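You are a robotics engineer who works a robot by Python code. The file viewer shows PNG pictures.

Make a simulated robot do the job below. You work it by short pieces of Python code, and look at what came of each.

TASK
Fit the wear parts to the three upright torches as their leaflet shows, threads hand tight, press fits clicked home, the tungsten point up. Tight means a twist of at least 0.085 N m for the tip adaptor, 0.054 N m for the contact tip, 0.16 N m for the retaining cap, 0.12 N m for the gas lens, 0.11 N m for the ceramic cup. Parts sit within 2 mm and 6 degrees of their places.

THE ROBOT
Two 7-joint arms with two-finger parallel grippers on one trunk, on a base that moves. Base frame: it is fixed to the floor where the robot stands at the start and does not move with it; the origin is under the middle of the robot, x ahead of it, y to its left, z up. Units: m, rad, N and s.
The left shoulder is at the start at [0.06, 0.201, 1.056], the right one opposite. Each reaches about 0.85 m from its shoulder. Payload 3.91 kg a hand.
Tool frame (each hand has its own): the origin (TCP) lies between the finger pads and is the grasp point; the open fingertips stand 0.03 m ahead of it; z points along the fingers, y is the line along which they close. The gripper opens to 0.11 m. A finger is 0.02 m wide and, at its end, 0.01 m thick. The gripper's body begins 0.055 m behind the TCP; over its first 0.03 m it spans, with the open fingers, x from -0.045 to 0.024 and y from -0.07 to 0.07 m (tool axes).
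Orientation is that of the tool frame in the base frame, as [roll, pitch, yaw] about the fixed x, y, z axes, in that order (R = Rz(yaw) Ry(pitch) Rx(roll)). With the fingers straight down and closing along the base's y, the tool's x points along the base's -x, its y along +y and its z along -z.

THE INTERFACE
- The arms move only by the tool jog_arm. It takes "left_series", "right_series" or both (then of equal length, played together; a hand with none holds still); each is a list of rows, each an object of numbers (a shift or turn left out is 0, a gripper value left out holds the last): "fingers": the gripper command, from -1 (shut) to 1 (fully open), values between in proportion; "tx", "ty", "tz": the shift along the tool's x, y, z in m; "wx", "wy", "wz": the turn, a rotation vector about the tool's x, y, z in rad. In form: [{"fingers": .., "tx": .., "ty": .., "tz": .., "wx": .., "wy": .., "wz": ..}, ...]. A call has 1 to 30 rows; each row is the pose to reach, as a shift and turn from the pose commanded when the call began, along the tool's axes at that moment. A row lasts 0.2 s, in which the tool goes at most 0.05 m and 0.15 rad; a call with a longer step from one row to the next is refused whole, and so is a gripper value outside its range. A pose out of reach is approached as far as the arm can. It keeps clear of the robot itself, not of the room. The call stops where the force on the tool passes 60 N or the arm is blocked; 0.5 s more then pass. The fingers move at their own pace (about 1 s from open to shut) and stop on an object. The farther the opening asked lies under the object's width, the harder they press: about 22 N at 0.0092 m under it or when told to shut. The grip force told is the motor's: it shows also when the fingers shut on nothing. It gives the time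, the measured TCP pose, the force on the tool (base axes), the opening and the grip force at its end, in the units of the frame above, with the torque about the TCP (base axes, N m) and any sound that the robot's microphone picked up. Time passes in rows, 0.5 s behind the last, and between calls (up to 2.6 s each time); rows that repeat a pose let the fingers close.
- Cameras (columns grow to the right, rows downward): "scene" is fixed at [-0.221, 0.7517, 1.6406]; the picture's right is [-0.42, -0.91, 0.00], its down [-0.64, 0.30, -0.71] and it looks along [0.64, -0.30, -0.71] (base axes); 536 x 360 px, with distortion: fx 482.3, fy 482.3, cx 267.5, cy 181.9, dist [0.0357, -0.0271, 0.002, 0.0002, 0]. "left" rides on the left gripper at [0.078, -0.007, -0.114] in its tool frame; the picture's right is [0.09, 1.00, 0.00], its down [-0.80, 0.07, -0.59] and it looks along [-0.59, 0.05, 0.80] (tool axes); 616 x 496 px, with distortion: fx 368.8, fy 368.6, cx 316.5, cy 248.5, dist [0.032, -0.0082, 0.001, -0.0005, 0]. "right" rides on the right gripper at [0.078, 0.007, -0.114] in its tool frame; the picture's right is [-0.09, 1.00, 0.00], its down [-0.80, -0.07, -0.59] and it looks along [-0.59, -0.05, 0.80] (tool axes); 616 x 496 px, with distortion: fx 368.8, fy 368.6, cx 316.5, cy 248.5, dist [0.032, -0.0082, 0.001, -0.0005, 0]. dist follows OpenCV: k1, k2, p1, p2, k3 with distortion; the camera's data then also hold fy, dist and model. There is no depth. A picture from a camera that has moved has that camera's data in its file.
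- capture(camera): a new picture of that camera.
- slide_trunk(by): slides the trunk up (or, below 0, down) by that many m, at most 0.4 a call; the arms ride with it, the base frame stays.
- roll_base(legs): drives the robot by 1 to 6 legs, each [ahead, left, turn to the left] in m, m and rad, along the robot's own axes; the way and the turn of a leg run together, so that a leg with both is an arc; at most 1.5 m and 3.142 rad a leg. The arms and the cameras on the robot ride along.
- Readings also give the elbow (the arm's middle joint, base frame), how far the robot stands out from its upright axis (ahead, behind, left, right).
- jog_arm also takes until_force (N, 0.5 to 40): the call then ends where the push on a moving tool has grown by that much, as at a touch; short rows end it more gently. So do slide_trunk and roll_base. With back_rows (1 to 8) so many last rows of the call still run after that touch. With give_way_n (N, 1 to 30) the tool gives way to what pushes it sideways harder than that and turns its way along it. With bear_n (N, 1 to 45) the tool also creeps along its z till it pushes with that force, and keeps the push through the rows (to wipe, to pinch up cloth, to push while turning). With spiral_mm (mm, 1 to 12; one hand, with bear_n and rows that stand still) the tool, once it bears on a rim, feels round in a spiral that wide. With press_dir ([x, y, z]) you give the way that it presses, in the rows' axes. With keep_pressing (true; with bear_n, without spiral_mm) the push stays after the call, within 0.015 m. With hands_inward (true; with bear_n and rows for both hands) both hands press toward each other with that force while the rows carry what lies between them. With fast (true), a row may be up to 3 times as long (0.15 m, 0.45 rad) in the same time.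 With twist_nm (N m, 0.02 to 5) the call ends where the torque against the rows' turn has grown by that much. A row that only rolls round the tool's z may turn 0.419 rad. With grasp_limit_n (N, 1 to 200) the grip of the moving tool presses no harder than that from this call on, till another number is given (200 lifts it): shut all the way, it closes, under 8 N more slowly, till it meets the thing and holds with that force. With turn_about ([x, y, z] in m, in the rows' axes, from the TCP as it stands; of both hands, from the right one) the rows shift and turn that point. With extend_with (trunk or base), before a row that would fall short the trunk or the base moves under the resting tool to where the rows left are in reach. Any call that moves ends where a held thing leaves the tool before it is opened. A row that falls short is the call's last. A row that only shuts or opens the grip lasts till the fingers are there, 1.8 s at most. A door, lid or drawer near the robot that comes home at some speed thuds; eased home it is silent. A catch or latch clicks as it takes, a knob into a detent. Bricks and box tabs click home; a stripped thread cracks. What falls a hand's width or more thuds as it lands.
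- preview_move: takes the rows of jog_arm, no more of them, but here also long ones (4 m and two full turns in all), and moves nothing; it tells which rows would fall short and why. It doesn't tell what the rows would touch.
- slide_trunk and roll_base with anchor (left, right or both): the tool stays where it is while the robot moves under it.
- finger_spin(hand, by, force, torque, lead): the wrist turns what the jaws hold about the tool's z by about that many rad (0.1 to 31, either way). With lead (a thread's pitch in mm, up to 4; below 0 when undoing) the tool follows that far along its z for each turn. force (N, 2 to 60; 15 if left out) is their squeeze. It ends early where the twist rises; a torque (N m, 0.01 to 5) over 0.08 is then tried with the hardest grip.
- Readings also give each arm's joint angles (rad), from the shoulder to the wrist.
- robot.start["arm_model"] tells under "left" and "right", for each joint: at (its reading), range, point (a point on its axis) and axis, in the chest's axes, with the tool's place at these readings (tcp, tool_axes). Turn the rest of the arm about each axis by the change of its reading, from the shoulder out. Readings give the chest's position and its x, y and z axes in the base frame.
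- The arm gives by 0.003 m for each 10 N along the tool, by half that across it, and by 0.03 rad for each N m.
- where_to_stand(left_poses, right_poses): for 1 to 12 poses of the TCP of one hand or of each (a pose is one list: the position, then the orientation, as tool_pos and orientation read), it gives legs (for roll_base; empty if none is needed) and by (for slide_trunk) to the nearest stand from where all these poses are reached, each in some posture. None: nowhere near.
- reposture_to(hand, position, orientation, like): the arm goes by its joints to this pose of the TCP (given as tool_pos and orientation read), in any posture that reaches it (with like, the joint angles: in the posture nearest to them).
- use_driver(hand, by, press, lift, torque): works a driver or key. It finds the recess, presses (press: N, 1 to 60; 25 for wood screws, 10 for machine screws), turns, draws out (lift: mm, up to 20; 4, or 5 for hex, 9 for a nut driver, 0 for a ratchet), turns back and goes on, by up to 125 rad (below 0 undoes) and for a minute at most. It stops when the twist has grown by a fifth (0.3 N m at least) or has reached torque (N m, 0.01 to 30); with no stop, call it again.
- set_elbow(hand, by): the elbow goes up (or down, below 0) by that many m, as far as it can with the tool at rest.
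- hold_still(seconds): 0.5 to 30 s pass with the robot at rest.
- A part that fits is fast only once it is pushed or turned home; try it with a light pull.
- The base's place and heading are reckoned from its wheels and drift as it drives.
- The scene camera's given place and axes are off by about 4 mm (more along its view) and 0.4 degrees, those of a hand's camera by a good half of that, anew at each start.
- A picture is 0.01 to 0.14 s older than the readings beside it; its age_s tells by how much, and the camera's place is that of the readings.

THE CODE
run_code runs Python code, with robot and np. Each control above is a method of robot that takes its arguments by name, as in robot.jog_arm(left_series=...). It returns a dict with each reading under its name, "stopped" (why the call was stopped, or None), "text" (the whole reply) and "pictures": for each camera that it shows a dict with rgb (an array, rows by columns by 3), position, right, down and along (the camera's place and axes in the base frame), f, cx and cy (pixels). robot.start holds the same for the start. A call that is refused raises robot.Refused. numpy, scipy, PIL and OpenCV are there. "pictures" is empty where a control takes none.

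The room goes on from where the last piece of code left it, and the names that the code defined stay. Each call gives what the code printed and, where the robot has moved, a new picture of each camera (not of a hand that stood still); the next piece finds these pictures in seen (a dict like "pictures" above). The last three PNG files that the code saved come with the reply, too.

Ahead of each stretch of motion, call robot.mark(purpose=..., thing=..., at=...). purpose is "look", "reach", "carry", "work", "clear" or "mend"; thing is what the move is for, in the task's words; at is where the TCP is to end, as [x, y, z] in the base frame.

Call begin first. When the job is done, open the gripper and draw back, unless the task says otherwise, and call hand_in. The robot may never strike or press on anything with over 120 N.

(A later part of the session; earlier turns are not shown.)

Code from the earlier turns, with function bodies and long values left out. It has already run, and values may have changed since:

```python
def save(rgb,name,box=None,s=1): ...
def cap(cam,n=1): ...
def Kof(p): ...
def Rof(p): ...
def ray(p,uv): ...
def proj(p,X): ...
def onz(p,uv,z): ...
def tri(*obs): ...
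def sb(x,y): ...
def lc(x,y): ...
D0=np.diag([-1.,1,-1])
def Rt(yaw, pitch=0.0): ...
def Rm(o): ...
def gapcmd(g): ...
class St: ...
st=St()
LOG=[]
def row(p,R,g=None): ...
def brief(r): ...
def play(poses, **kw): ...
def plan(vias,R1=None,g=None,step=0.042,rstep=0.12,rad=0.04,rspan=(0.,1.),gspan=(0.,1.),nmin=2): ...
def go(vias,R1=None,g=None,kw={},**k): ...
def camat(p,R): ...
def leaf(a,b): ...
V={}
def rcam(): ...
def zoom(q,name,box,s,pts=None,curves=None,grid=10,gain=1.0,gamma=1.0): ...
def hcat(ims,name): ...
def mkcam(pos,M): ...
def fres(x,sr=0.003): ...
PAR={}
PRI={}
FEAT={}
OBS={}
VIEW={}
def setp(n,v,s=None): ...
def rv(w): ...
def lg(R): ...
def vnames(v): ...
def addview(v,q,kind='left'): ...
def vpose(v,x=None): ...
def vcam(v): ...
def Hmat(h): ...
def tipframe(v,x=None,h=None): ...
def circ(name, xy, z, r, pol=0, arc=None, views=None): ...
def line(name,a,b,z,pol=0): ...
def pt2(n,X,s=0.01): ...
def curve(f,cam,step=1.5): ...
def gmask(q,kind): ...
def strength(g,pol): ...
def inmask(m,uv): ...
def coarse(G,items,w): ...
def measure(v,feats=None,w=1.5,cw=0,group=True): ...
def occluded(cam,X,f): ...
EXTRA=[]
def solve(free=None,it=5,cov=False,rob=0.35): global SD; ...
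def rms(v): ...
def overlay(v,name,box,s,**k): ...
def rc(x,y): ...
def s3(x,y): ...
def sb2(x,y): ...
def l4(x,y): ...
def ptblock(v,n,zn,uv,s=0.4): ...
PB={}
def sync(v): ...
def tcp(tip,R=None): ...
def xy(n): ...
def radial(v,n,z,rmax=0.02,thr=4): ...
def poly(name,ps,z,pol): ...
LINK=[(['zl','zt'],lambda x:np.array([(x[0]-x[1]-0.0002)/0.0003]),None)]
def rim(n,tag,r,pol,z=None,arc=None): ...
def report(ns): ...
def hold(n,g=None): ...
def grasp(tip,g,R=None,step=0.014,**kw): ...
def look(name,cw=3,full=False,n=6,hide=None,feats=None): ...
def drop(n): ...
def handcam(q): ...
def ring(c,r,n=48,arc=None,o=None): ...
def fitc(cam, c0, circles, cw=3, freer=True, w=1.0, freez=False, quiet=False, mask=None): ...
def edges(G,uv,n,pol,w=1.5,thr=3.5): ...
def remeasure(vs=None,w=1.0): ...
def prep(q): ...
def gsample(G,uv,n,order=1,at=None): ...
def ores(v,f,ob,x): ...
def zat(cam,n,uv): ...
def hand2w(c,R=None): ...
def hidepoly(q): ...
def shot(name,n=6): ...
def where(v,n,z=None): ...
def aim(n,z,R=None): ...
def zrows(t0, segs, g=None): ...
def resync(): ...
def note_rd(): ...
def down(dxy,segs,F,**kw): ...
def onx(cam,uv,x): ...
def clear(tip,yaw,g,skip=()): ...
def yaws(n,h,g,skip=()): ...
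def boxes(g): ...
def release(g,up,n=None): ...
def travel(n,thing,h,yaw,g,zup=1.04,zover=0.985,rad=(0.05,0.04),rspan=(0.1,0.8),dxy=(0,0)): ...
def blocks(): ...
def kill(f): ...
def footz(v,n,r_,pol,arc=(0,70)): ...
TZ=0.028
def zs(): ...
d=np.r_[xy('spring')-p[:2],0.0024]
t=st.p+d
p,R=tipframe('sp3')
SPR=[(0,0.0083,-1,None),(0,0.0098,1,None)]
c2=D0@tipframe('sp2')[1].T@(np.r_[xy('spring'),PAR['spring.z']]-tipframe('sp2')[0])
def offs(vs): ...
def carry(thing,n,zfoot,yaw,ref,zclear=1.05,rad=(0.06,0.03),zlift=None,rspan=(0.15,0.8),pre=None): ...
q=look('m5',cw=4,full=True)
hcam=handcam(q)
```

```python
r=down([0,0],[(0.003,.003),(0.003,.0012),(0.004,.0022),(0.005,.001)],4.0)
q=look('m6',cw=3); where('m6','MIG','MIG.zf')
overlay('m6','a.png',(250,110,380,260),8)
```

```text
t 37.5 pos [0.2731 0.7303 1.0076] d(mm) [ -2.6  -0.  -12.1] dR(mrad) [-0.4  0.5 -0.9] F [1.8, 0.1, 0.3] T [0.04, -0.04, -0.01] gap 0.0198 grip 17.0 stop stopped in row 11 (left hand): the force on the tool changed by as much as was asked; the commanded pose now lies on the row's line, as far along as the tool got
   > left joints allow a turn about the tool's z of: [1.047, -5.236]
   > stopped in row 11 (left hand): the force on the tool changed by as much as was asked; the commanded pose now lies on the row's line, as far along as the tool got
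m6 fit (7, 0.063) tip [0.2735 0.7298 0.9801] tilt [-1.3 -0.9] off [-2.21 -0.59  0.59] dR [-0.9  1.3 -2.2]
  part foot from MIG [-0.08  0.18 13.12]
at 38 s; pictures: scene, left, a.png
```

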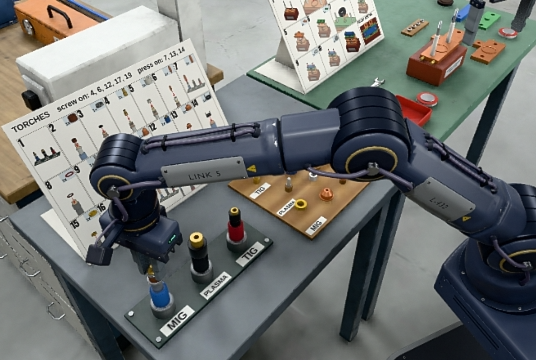

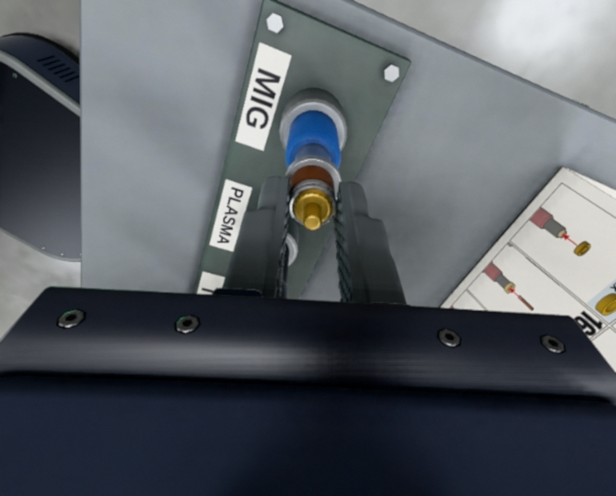

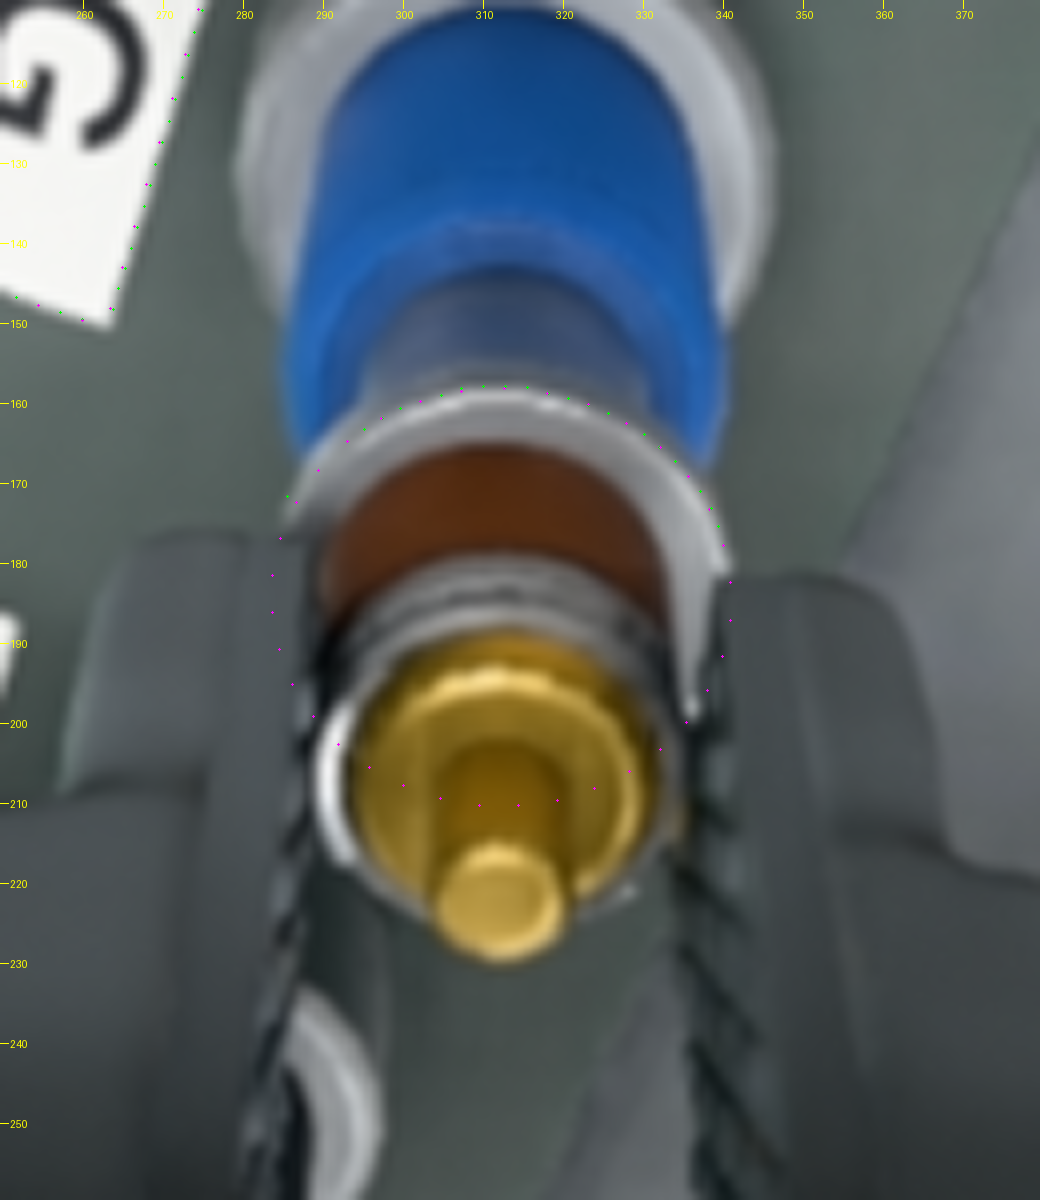

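```python
yaws('adapt',0.004,0.028)
sync('sp3'); o3=st.off.copy(); sync('ins3'); st.off=(st.off+o3)/2
release(0.031,0.06,'spring')
FEAT['MIG_n']['on']=True
r=travel('adapt','tip adaptor',0.034,-25,0.029,zup=1.055,zover=1.0,rad=(0.045,0.06))
q=look('ad1',cw=4,full=True); report(['adapt','collet','swirl','elec'])
overlay('ad1','a.png',(0,0,616,300),2.6);overlay('ad1','b.png',(200,130,380,260),8)
```

```text
adapt [(-120, -6.5, 'collet'), (-105, -0.1, 'collet'), (-90, 5.4, 'collet'), (-75, 9.5, 'collet'), (-60, 13.9, 'collet'), (-45, 14.5, 'collet'), (-30, 10.1, 'collet'), (-15, 6.1, 'collet'), (0, 0.8, 'collet'), (15, -5.8, 'collet'), (30, -6.5, 'collet'), (45, -6.5, 'collet'), (60, -6.5, 'collet'), (75, -0.1, 'collet'), (90, 5.4, 'collet'), (105, 9.5, 'collet'), (120, 13.9, 'collet')]
t 38.3 pos [0.2729 0.7285 1.0078] d(mm) [-2.8 -1.8  0.3] dR(mrad) [-1.7  2.  -0.9] F [0.3, -0.1, 0.3] T [-0.01, 0.01, 0.03] gap 0.0306 grip 0.0 stop None
   > left joints allow a turn about the tool's z of: [1.047, -5.236]
t 41.7 pos [0.4993 0.449  0.9303] d(mm) [-1.4 -0.7  0.4] dR(mrad) [-2.3  1.1 -1.3] F [-0.5, -0.2, 0.1] T [-0.01, -0.04, -0.05] gap 0.0297 grip 0.0 stop None
   > left joints allow a turn about the tool's z of: [2.443, -4.538]
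ad1 fit (17, 0.072) tip [0.499  0.4489 0.9028] tilt [-1.3 -1.5] off [-1.74 -0.81  0.94] dR [-1.5  1.3 -2.1]
adapt [0.4991 0.4485] h 28.53 {'ri': np.float64(3.44), 'ro': np.float64(5.21)} {}
collet [0.5173 0.4255] h 40.36 {'ri': np.float64(1.73), 'ro': np.float64(1.79)} {}
swirl [0.5483 0.3832] h 14.24 {'ri': np.float64(5.9), 'ro': np.float64(9.47)} {}
elec [0.446  0.3936] h 35.66 {'ro': np.float64(3.16)} {}
at 42 s; pictures: scene, left, a.png, b.png
```

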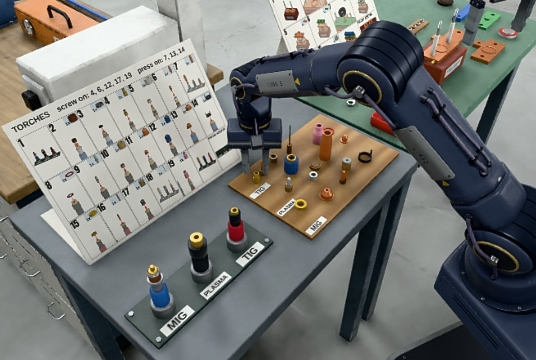

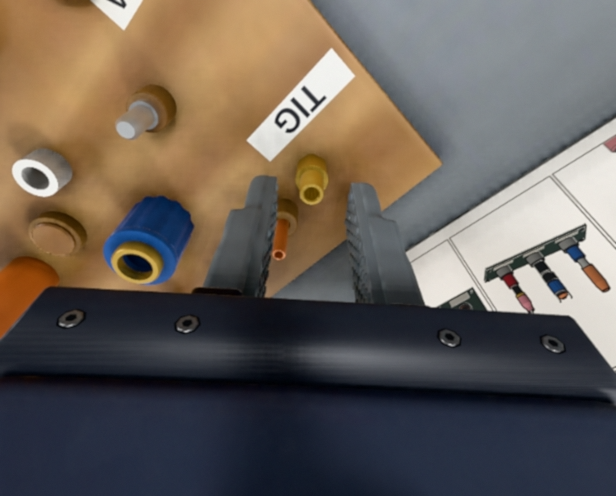

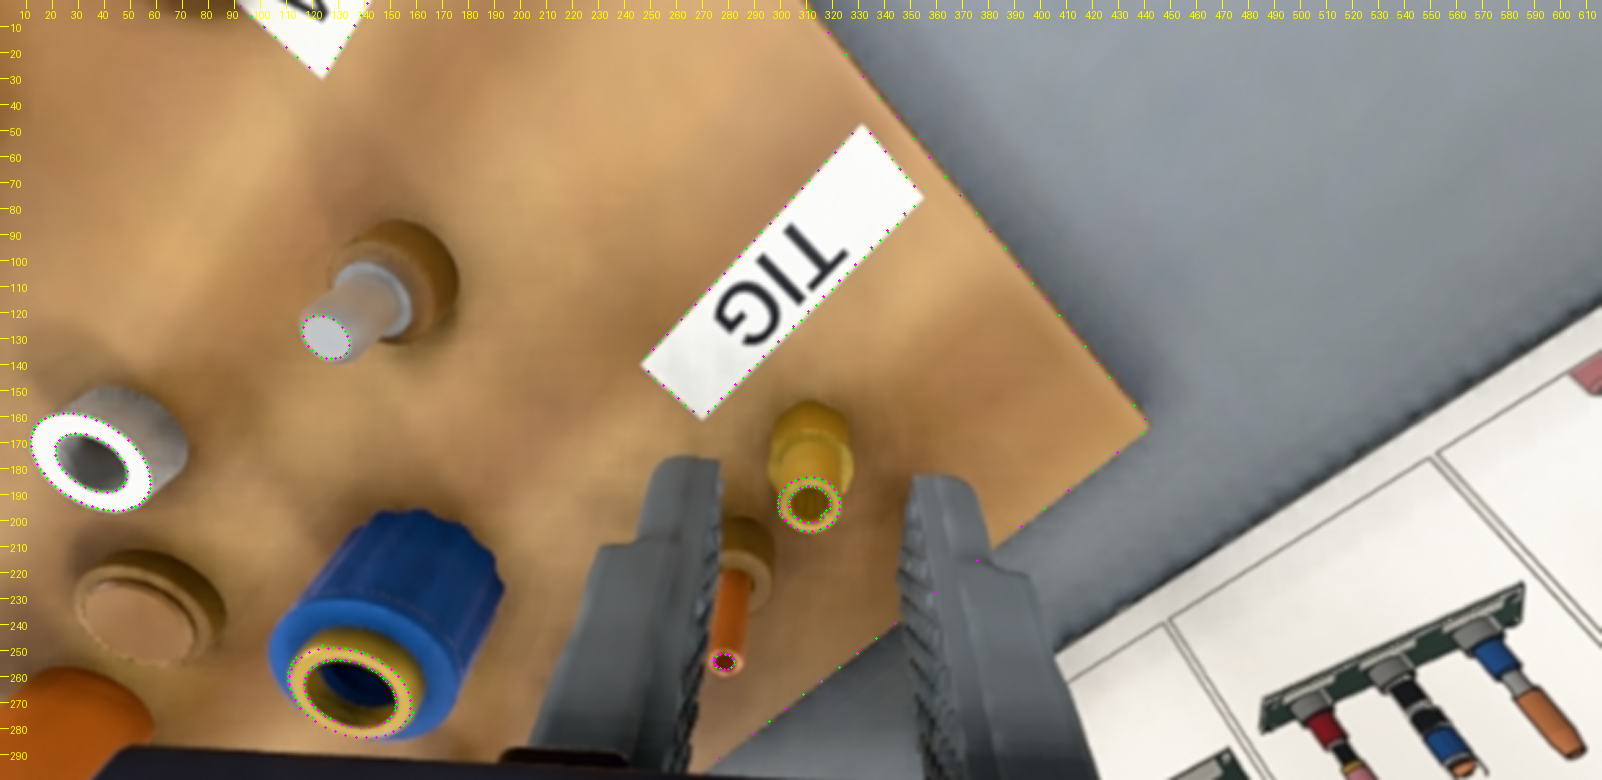

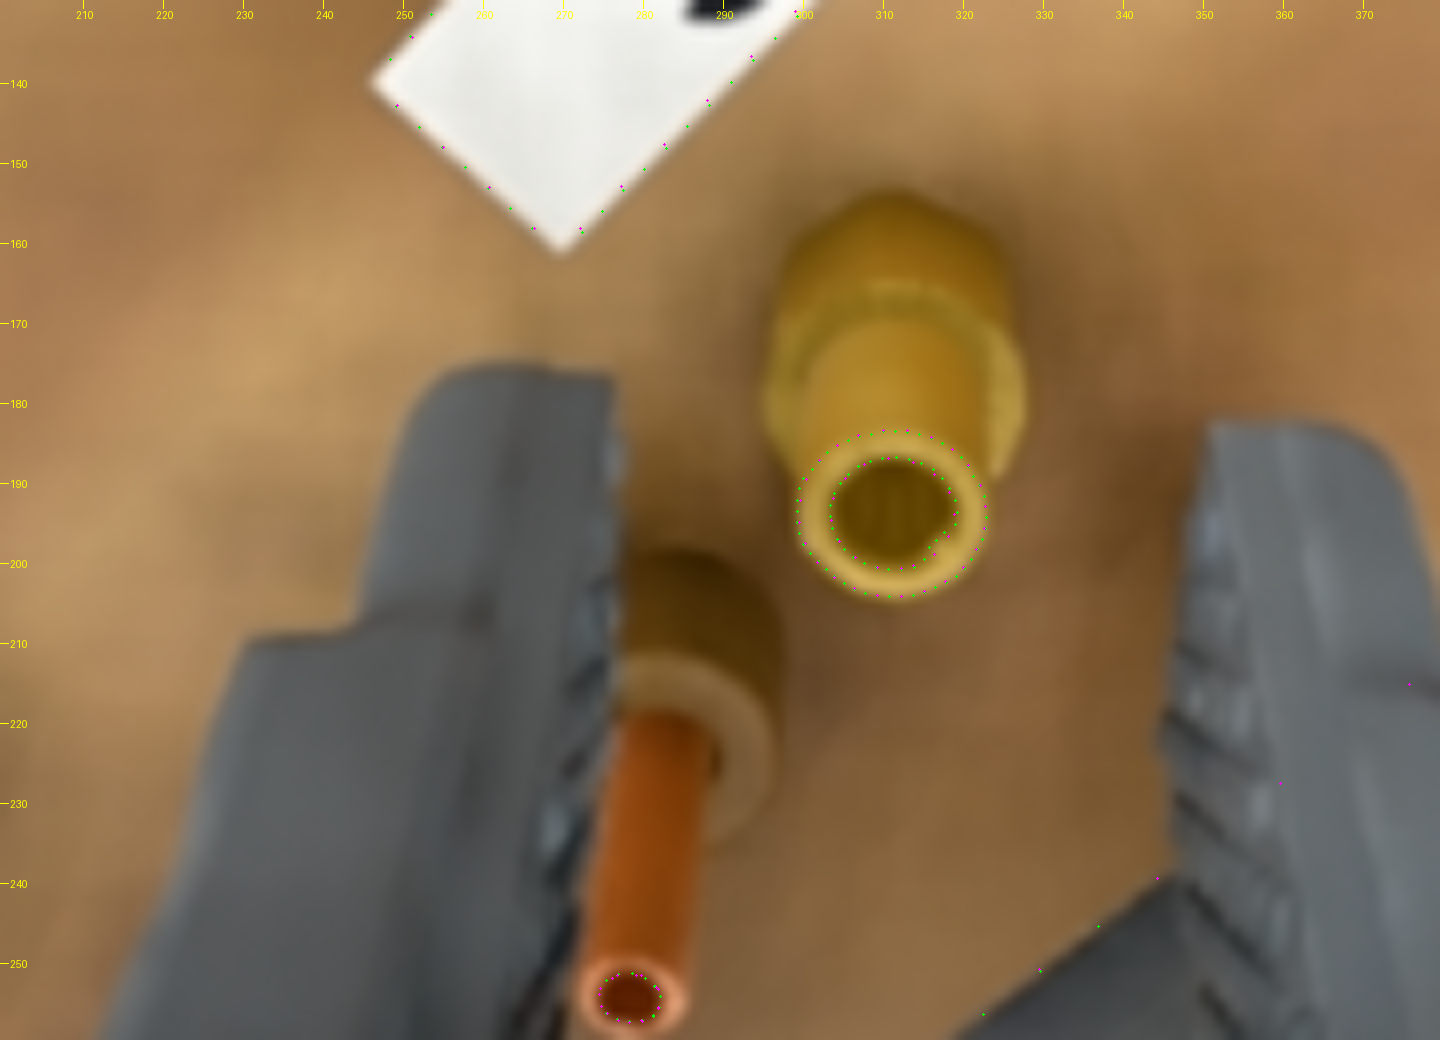

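```python
PAR['collet.ro']=0.0027; PRI['collet.ro']=(0.0027,0.0002); kill('collet_o'); FEAT['collet_o']['on']=True; FEAT['collet_o']['pol']=1
measure('ad1',['collet_o'],w=0.8)
def hxy(n,R=None): return xy(n)-hand2w([0,0.0002,0],R)[:2]
sync('ad1'); tip=[*hxy('adapt'),zs()+0.0035]
robot.mark(purpose='reach',thing='tip adaptor',at=tcp(tip).tolist())
r=grasp(tip,0.004,step=0.012)
drop('adapt'); q=look('ad2',cw=3); p,R=tipframe('ad2'); print('tip over tray',p[2]-zs())
def inhand(v,n,circles,box=(265,155,365,275),z=None):
    p,R=tipframe(v); e=D0@R.T@(np.r_[xy(n),PAR[z or n+'.z']]-p); print('  expected',np.round(e*1e3,2))
    hcam=handcam(V[v]); c,rs=fitc(hcam,[e[0],0,e[2]],circles); zoom(hcam,'a.png',box,9,curves=hcam['dbg']); return c
ADA=[(0,0.0034,-1,None),(0,0.0052,1,None)]
fitc(vcam('ad1'),[*xy('adapt'),PAR['adapt.z']],ADA)
c=inhand('ad2','adapt',ADA)
```

```text
t 43.7 pos [0.4979 0.4487 0.8989] d(mm) [-2.9 -0.4 -1.1] dR(mrad) [-3.3  1.5 -1.3] F [0.2, 0.1, -0.4] T [0.02, -0.01, -0.02] gap 0.0149 grip 21.5 stop None
   > left joints allow a turn about the tool's z of: [2.618, -4.538]
ad2 fit (9, 0.051) tip [0.499  0.4481 0.8713] tilt [-1.8 -2.6] off [-1.78 -0.98 -0.64] dR [-2.6  1.8 -2.1]
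tip over tray 0.0019286152482113073
  circle at [499.14 448.45 897.24] r [3.5  5.23] n [28, 41] med mm 0.037
  expected [-0.05  0.28 25.9 ]
  circle at [ 0.05  0.05 25.9 ] r [3.6  5.22] n [28, 41] med mm 0.04
at 44 s; pictures: scene, left, a.png
```

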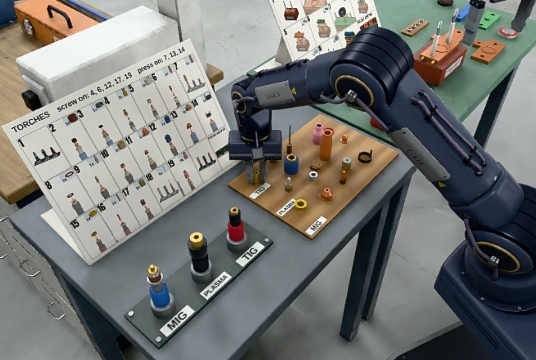

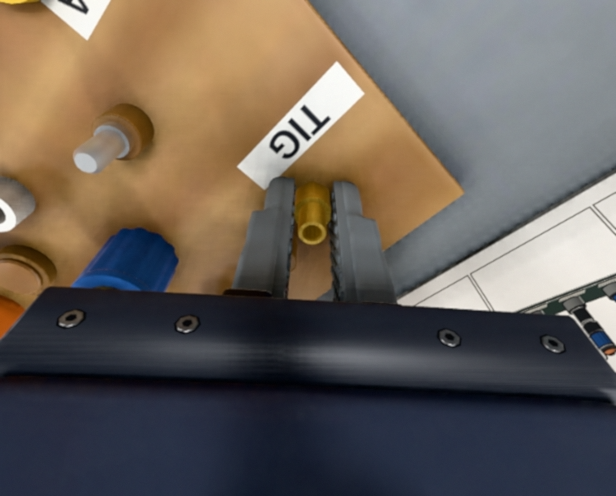

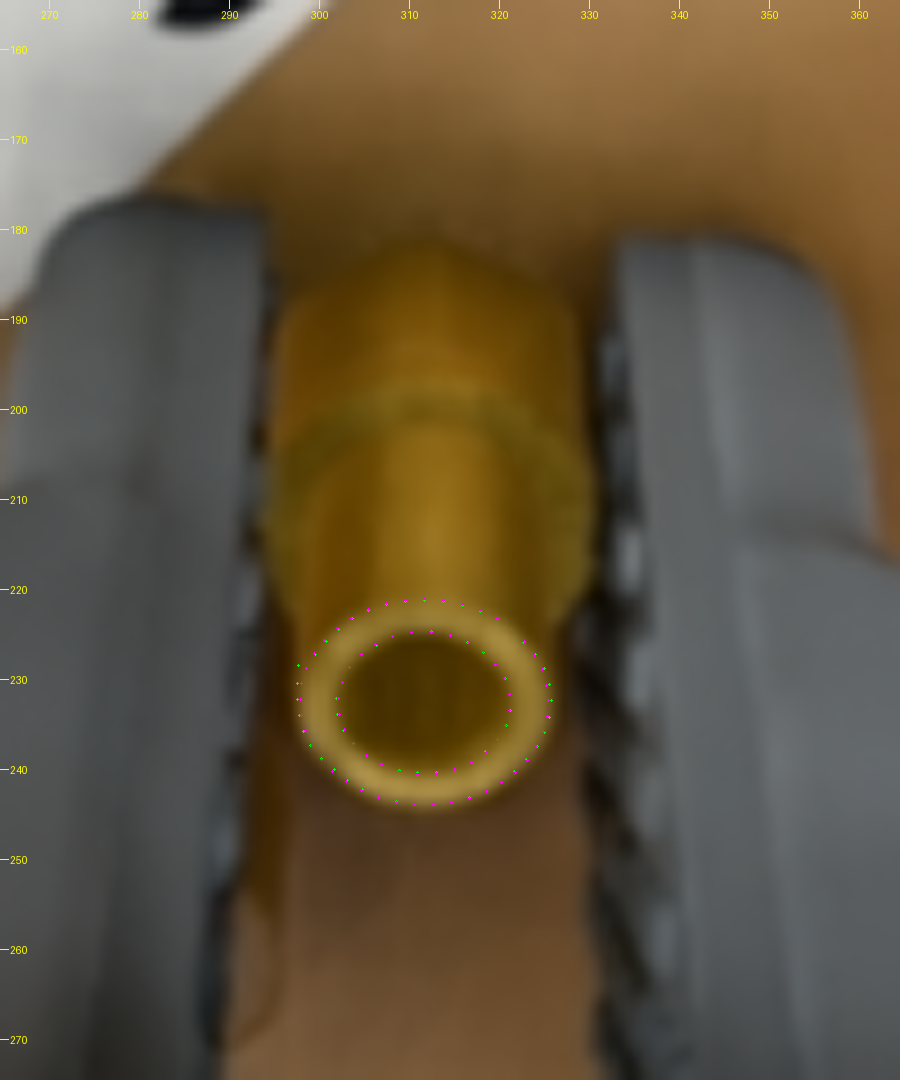

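```python
st.held=(np.array([0.00005,0.0001,-0.0019]),[(0,0.014,0.0088),(0.014,0.028,0.0055)])
r=carry('tip adaptor','MIG',PAR['MIG.z']+0.0035,22,'m2',zclear=1.05,zlift=1.03)
q=look('m7',cw=4,full=True); where('m7','MIG'); report(['MIG'])
hcam=handcam(q); c,rs=fitc(hcam,[0,0,0.0259],ADA)
overlay('m7','b.png',(250,110,380,260),8)
```

```text
t 47.3 pos [0.2719 0.7294 1.0307] d(mm) [-4.  -0.8 -0.1] dR(mrad) [ 0.9  4.7 -2.4] F [0.5, 0.3, -1.1] T [0.03, -0.02, -0.01] gap 0.0149 grip 22.0 stop None
   > left joints allow a turn about the tool's z of: [2.269, -4.014]
m7 fit (14, 0.076) tip [0.272  0.7299 1.0034] tilt [-3.5  2.1] off [-3.9  -0.29  0.67] dR [ 2.1  3.5 -1.8]
  part foot from MIG [-1.79  0.4   3.99]
MIG [0.2737 0.7296] h 128.83 {'rs': np.float64(2.92), 'rn': np.float64(7.18), 'rf': np.float64(13.36), 'rnb': np.float64(7.71)} {'zn': np.float64(118.4), 'zf': np.float64(97.15)}
  circle at [ 0.04  0.05 25.9 ] r [3.55 5.14] n [28, 41] med mm 0.06
at 47 s; pictures: scene, left, b.png
```

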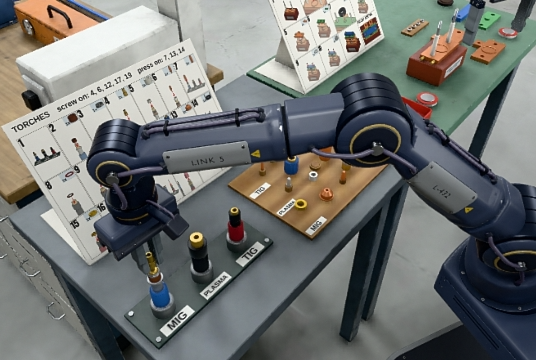

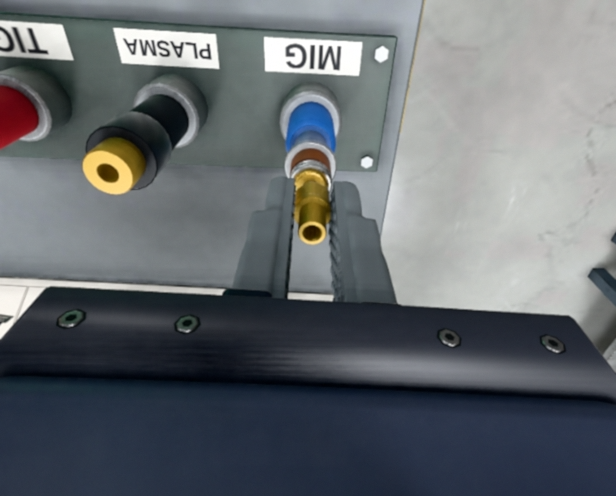

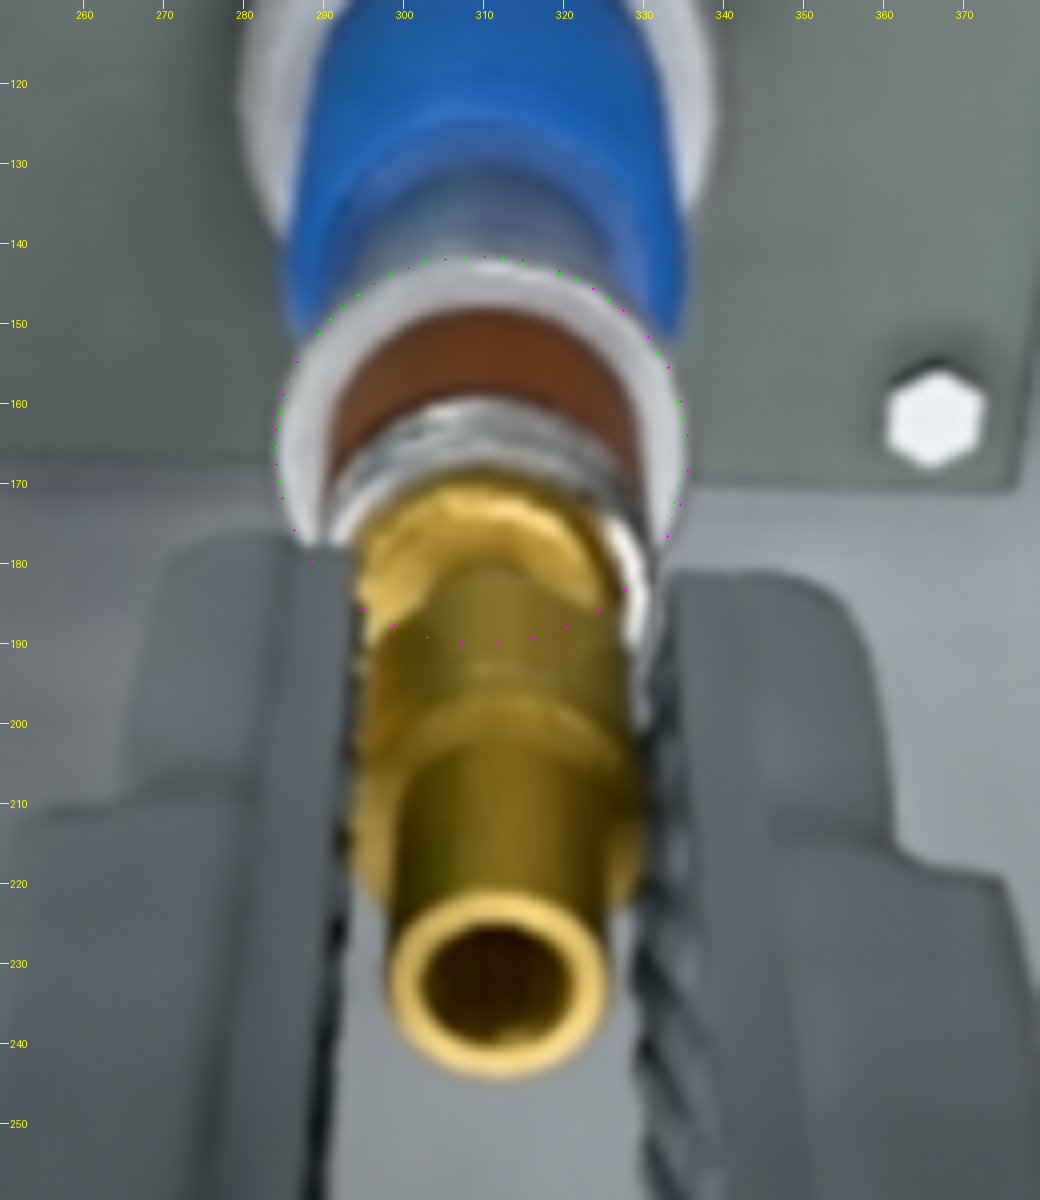

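```python
q=look('m7b',cw=2); e=where('m7b','MIG')
for v in ('m1','m2','m4','m5','m6','m7'): print(v,V[v]['st']['left_joint angles'],V[v]['st']['chest position'],V[v]['st']['trunk travel left (down, up)'])
def nudge(e,dz,gain=1.0):
    t=st.p-np.r_[e[:2]*gain,0]; return play([(t-[0,0,dz*0.4],st.R,None),(t-[0,0,dz],st.R,None)])
r=nudge(e,0.0023)
q=look('m8',cw=3); e=where('m8','MIG')
```

```text
m7b fit (14, 0.073) tip [0.272  0.7299 1.0034] tilt [-3.5  2.1] off [-3.91 -0.29  0.68] dR [ 2.1  3.5 -1.8]
  part foot from MIG [-1.8  0.4  4. ]
m1 [1.014, 0.539, -0.201, 0.782, -0.035, 1.506, -0.789] [0.0024, 0.0033, 1.0559] [-0.5, 0.09]
m2 [1.021, 0.565, -0.199, 0.834, -0.03, 1.426, -0.789] [0.0024, 0.0033, 1.0559] [-0.5, 0.09]
m4 [1.026, 0.581, -0.199, 0.885, -0.026, 1.36, -0.789] [0.0021, 0.0027, 1.0552] [-0.5, 0.09]
m5 [1.107, 0.555, -0.023, 0.843, -0.14, 1.428, -2.0] [0.0009, 0.0016, 1.055] [-0.5, 0.09]
m6 [1.11, 0.562, -0.023, 0.869, -0.138, 1.393, -2.0] [0.0009, 0.0015, 1.055] [-0.5, 0.09]
m7 [0.997, 0.552, -0.251, 0.829, 0.0, 1.445, -0.806] [0.0002, 0.0015, 1.0565] [-0.5, 0.09]
t 47.9 pos [0.2754 0.7292 1.0286] d(mm) [-2.3 -0.6  0.1] dR(mrad) [ 0.9  4.7 -2.4] F [0.2, -0.1, -0.2] T [0.02, -0.02, -0.01] gap 0.0149 grip 21.9 stop None
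   > left joints allow a turn about the tool's z of: [2.269, -4.014]
m8 fit (15, 0.074) tip [0.2747 0.7295 1.0015] tilt [-3.3  1.4] off [-2.99 -0.23  1.06] dR [ 1.4  3.3 -1.9]
  part foot from MIG [0.92 0.05 2.07]
at 48 s; pictures: scene
```

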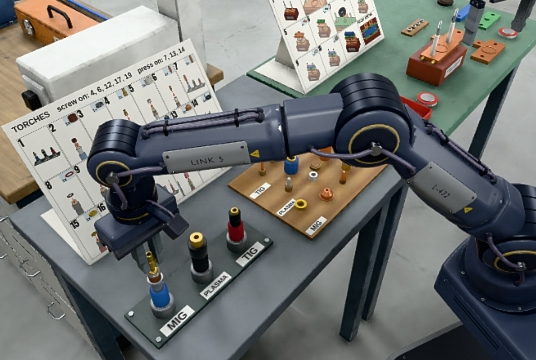

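```python
r=down([-0.0008,0],[(0.0006,.001),(0.004,.001),(0.009,.0012)],4.0)
q=look('m9',cw=3); e=where('m9','MIG','MIG.zn')
hcam=handcam(q); c,rs=fitc(hcam,[0,0,0.0259],ADA)
overlay('m9','b.png',(250,110,380,260),8)
```

```text
t 50.1 pos [0.274  0.7301 1.0235] d(mm) [-3.7  0.3 -5. ] dR(mrad) [ 2.2  4.1 -0.4] F [-2.3, -0.6, 0.4] T [0.0, 0.03, -0.01] gap 0.0149 grip 22.2 stop stopped in row 8 (left hand): the force on the tool changed by as much as was asked; the commanded pose now lies on the row's line, as far along as the tool got
   > left joints allow a turn about the tool's z of: [2.269, -4.014]
   > stopped in row 8 (left hand): the force on the tool changed by as much as was asked; the commanded pose now lies on the row's line, as far along as the tool got
m9 fit (14, 0.07) tip [0.2738 0.7298 0.9954] tilt [-4.9  2.3] off [-3.05  0.01  0.05] dR [ 2.3  4.9 -1.2]
  part foot from MIG [0.06 0.3  6.4 ]
  circle at [-0.12  0.22 25.9 ] r [3.55 5.13] n [28, 41] med mm 0.046
at 50 s; pictures: scene, left, b.png
```

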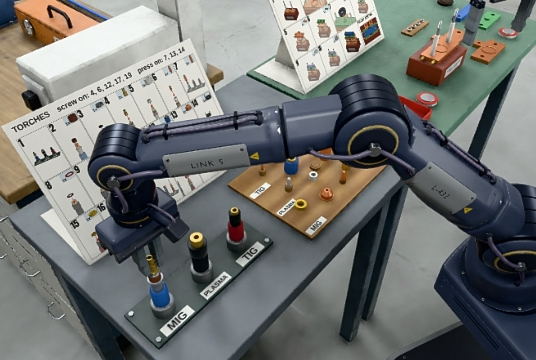

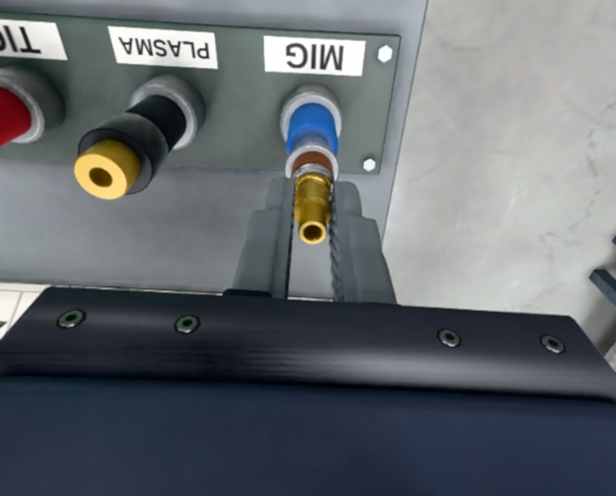

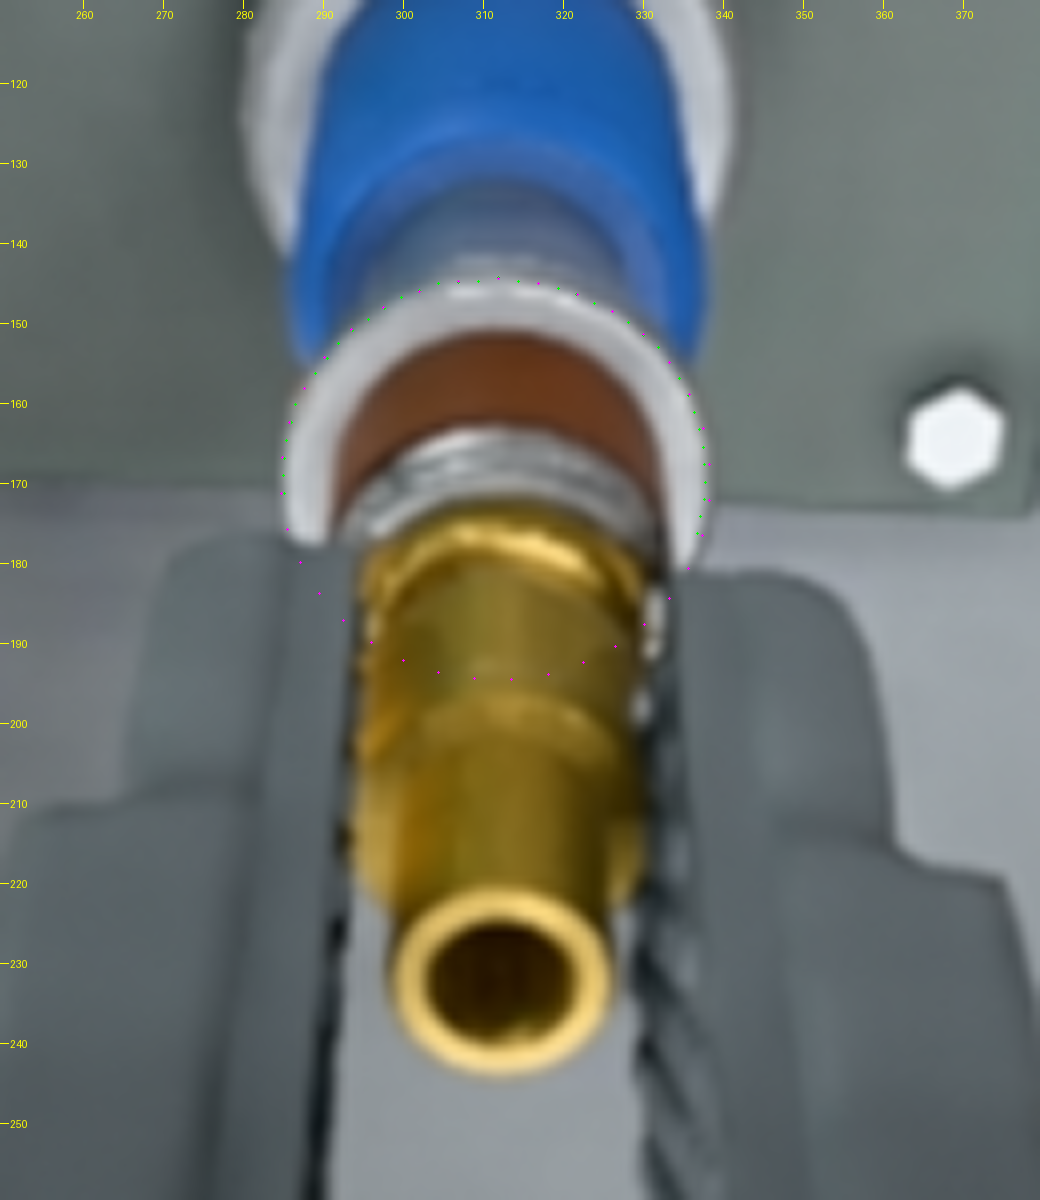

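```python
robot.mark(purpose='work',thing='tip adaptor',at=(st.p-[0,0,0.006]).tolist())
def spin(**k):
    r0=st.r; r=robot.finger_spin(hand='left',**k); st.r=r; LOG.append({a:b for a,b in r.items() if a!='pictures'})
    d=np.array(r['left_tool_pos'])-np.array(r0['left_tool_pos']); st.p=st.p+[0,0,d[2]]
    R=Rm(r['left_orientation']); w=lg(st.R.T@R)
    if abs(w[2])>0.012: st.R=st.R@rv([0,0,w[2]])
    st.g=r['left_finger_gap']; brief(r); print('moved',np.round(d*1e3,1),'yaw now',np.degrees(np.arctan2(-st.R[1,0],-st.R[0,0]))); return r
r=spin(by=6.28,force=15,torque=0.12,lead=1.0)
q=look('m10',cw=3)
def topz(v,n,circles,z0):
    cam=vcam(v); c,rs=fitc(cam,[*xy(n),z0],circles,cw=5); z,e=zat(cam,n,proj(cam,c)[0]); print('  top at',round(z,5),'side miss mm',np.round(e*1e3,2)); return z,cam
topz('m9','MIG',ADA,PAR['MIG.zn']+0.0064+0.0278)
z,cam=topz('m10','MIG',ADA,PAR['MIG.zn']+0.0054+0.0278); print(z-0.0278-PAR['MIG.zn'])
zoom(cam,'b.png',(250,110,380,260),8,curves=cam['dbg'])
```

```text
t 75.2 pos [0.2736 0.7317 1.0221] d(mm) [-3.3  1.9  0.1] dR(mrad) [-5.   5.5 -0.4] F [0.0, -0.4, 0.0] T [0.01, -0.01, 0.02] gap 0.0252 grip 0.1 stop None
   > fingers rolled: 6.283
   > strokes: 4
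moved [-0.4  1.6 -1.4] yaw now 22.000000000000004
m10 fit (14, 0.075) tip [0.2729 0.7302 0.9947] tilt [-8.5 -3.9] off [-3.95  0.44  0.71] dR [-3.9  8.5 -1.1]
  circle at [ 273.73  729.87 1021.3 ] r [3.54 5.13] n [28, 41] med mm 0.047
  top at 1.02148 side miss mm [-0.11  0.23]
  circle at [ 273.5  729.8 1020.3] r [3.54 5.13] n [28, 41] med mm 0.04
  top at 1.02011 side miss mm [-0.13  0.26]
0.005207884195901791
at 75 s; pictures: scene, left, b.png
```

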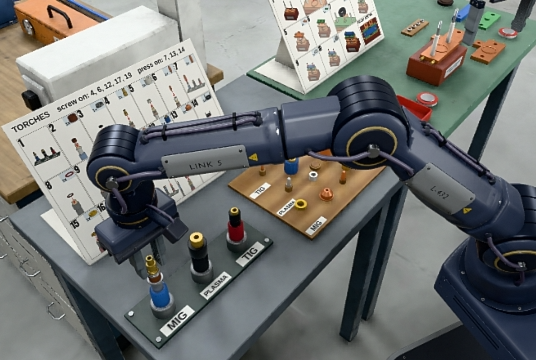

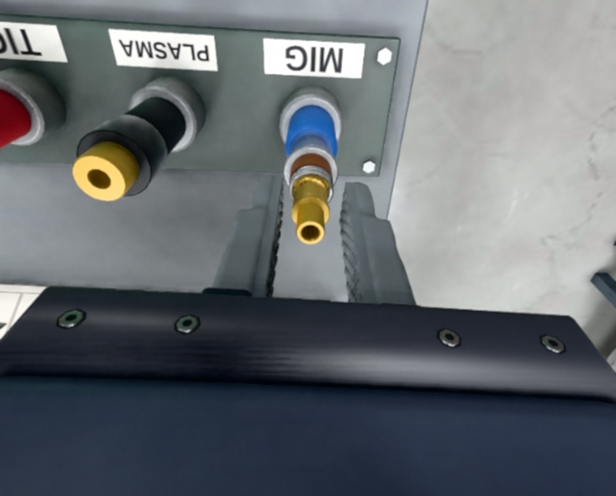

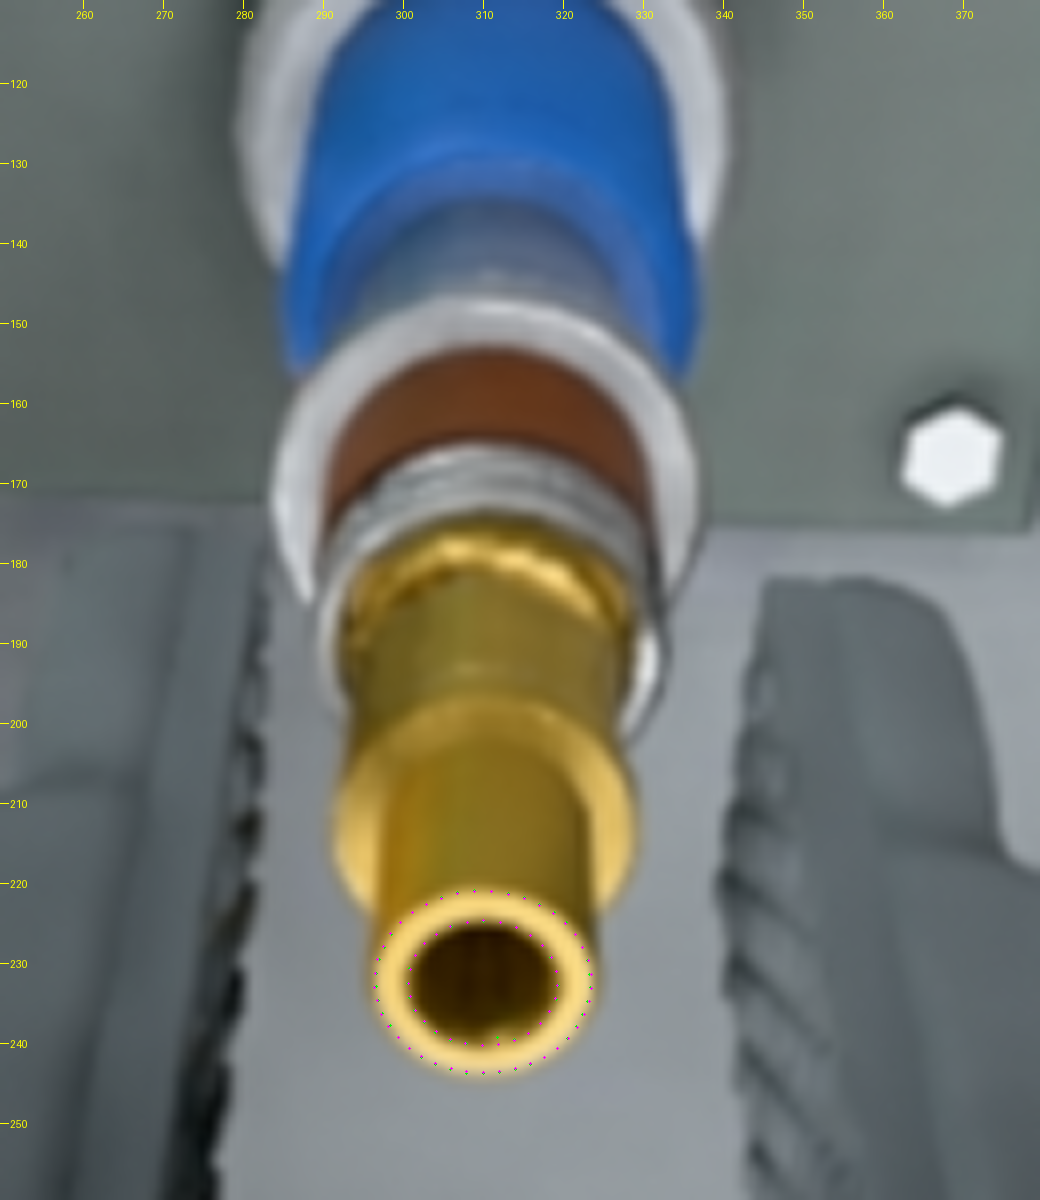

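```python
r=spin(by=31,force=15,torque=0.12,lead=1.3)
q=look('m11',cw=3)
z,cam=topz('m11','MIG',ADA,PAR['MIG.zn']+0.0278); print(z-0.0278-PAR['MIG.zn'])
zoom(cam,'b.png',(250,110,380,260),8,curves=cam['dbg'])
```

```text
t 143.2 pos [0.2727 0.7302 1.019 ] d(mm) [-4.2  0.4  0.1] dR(mrad) [-0.1  4.6 -0. ] F [0.7, 0.3, 0.0] T [0.03, 0.02, -0.01] gap 0.0249 grip 0.0 stop None
   > fingers rolled: 20.769
   > strokes: 8
moved [-0.9 -1.5 -3.1] yaw now -88.38382690335382
m11 fit (6, 0.049) tip [0.2735 0.7306 0.99  ] tilt [-4.8 -0.2] off [-3.41  0.84 -0.85] dR [-0.2  4.8 -0.5]
  circle at [ 273.73  728.72 1014.9 ] r [3.61 5.21] n [26, 24] med mm 0.085
  top at 1.01618 side miss mm [-0.1  -0.01]
0.001273901497814478
at 143 s; pictures: scene, left, b.png
```

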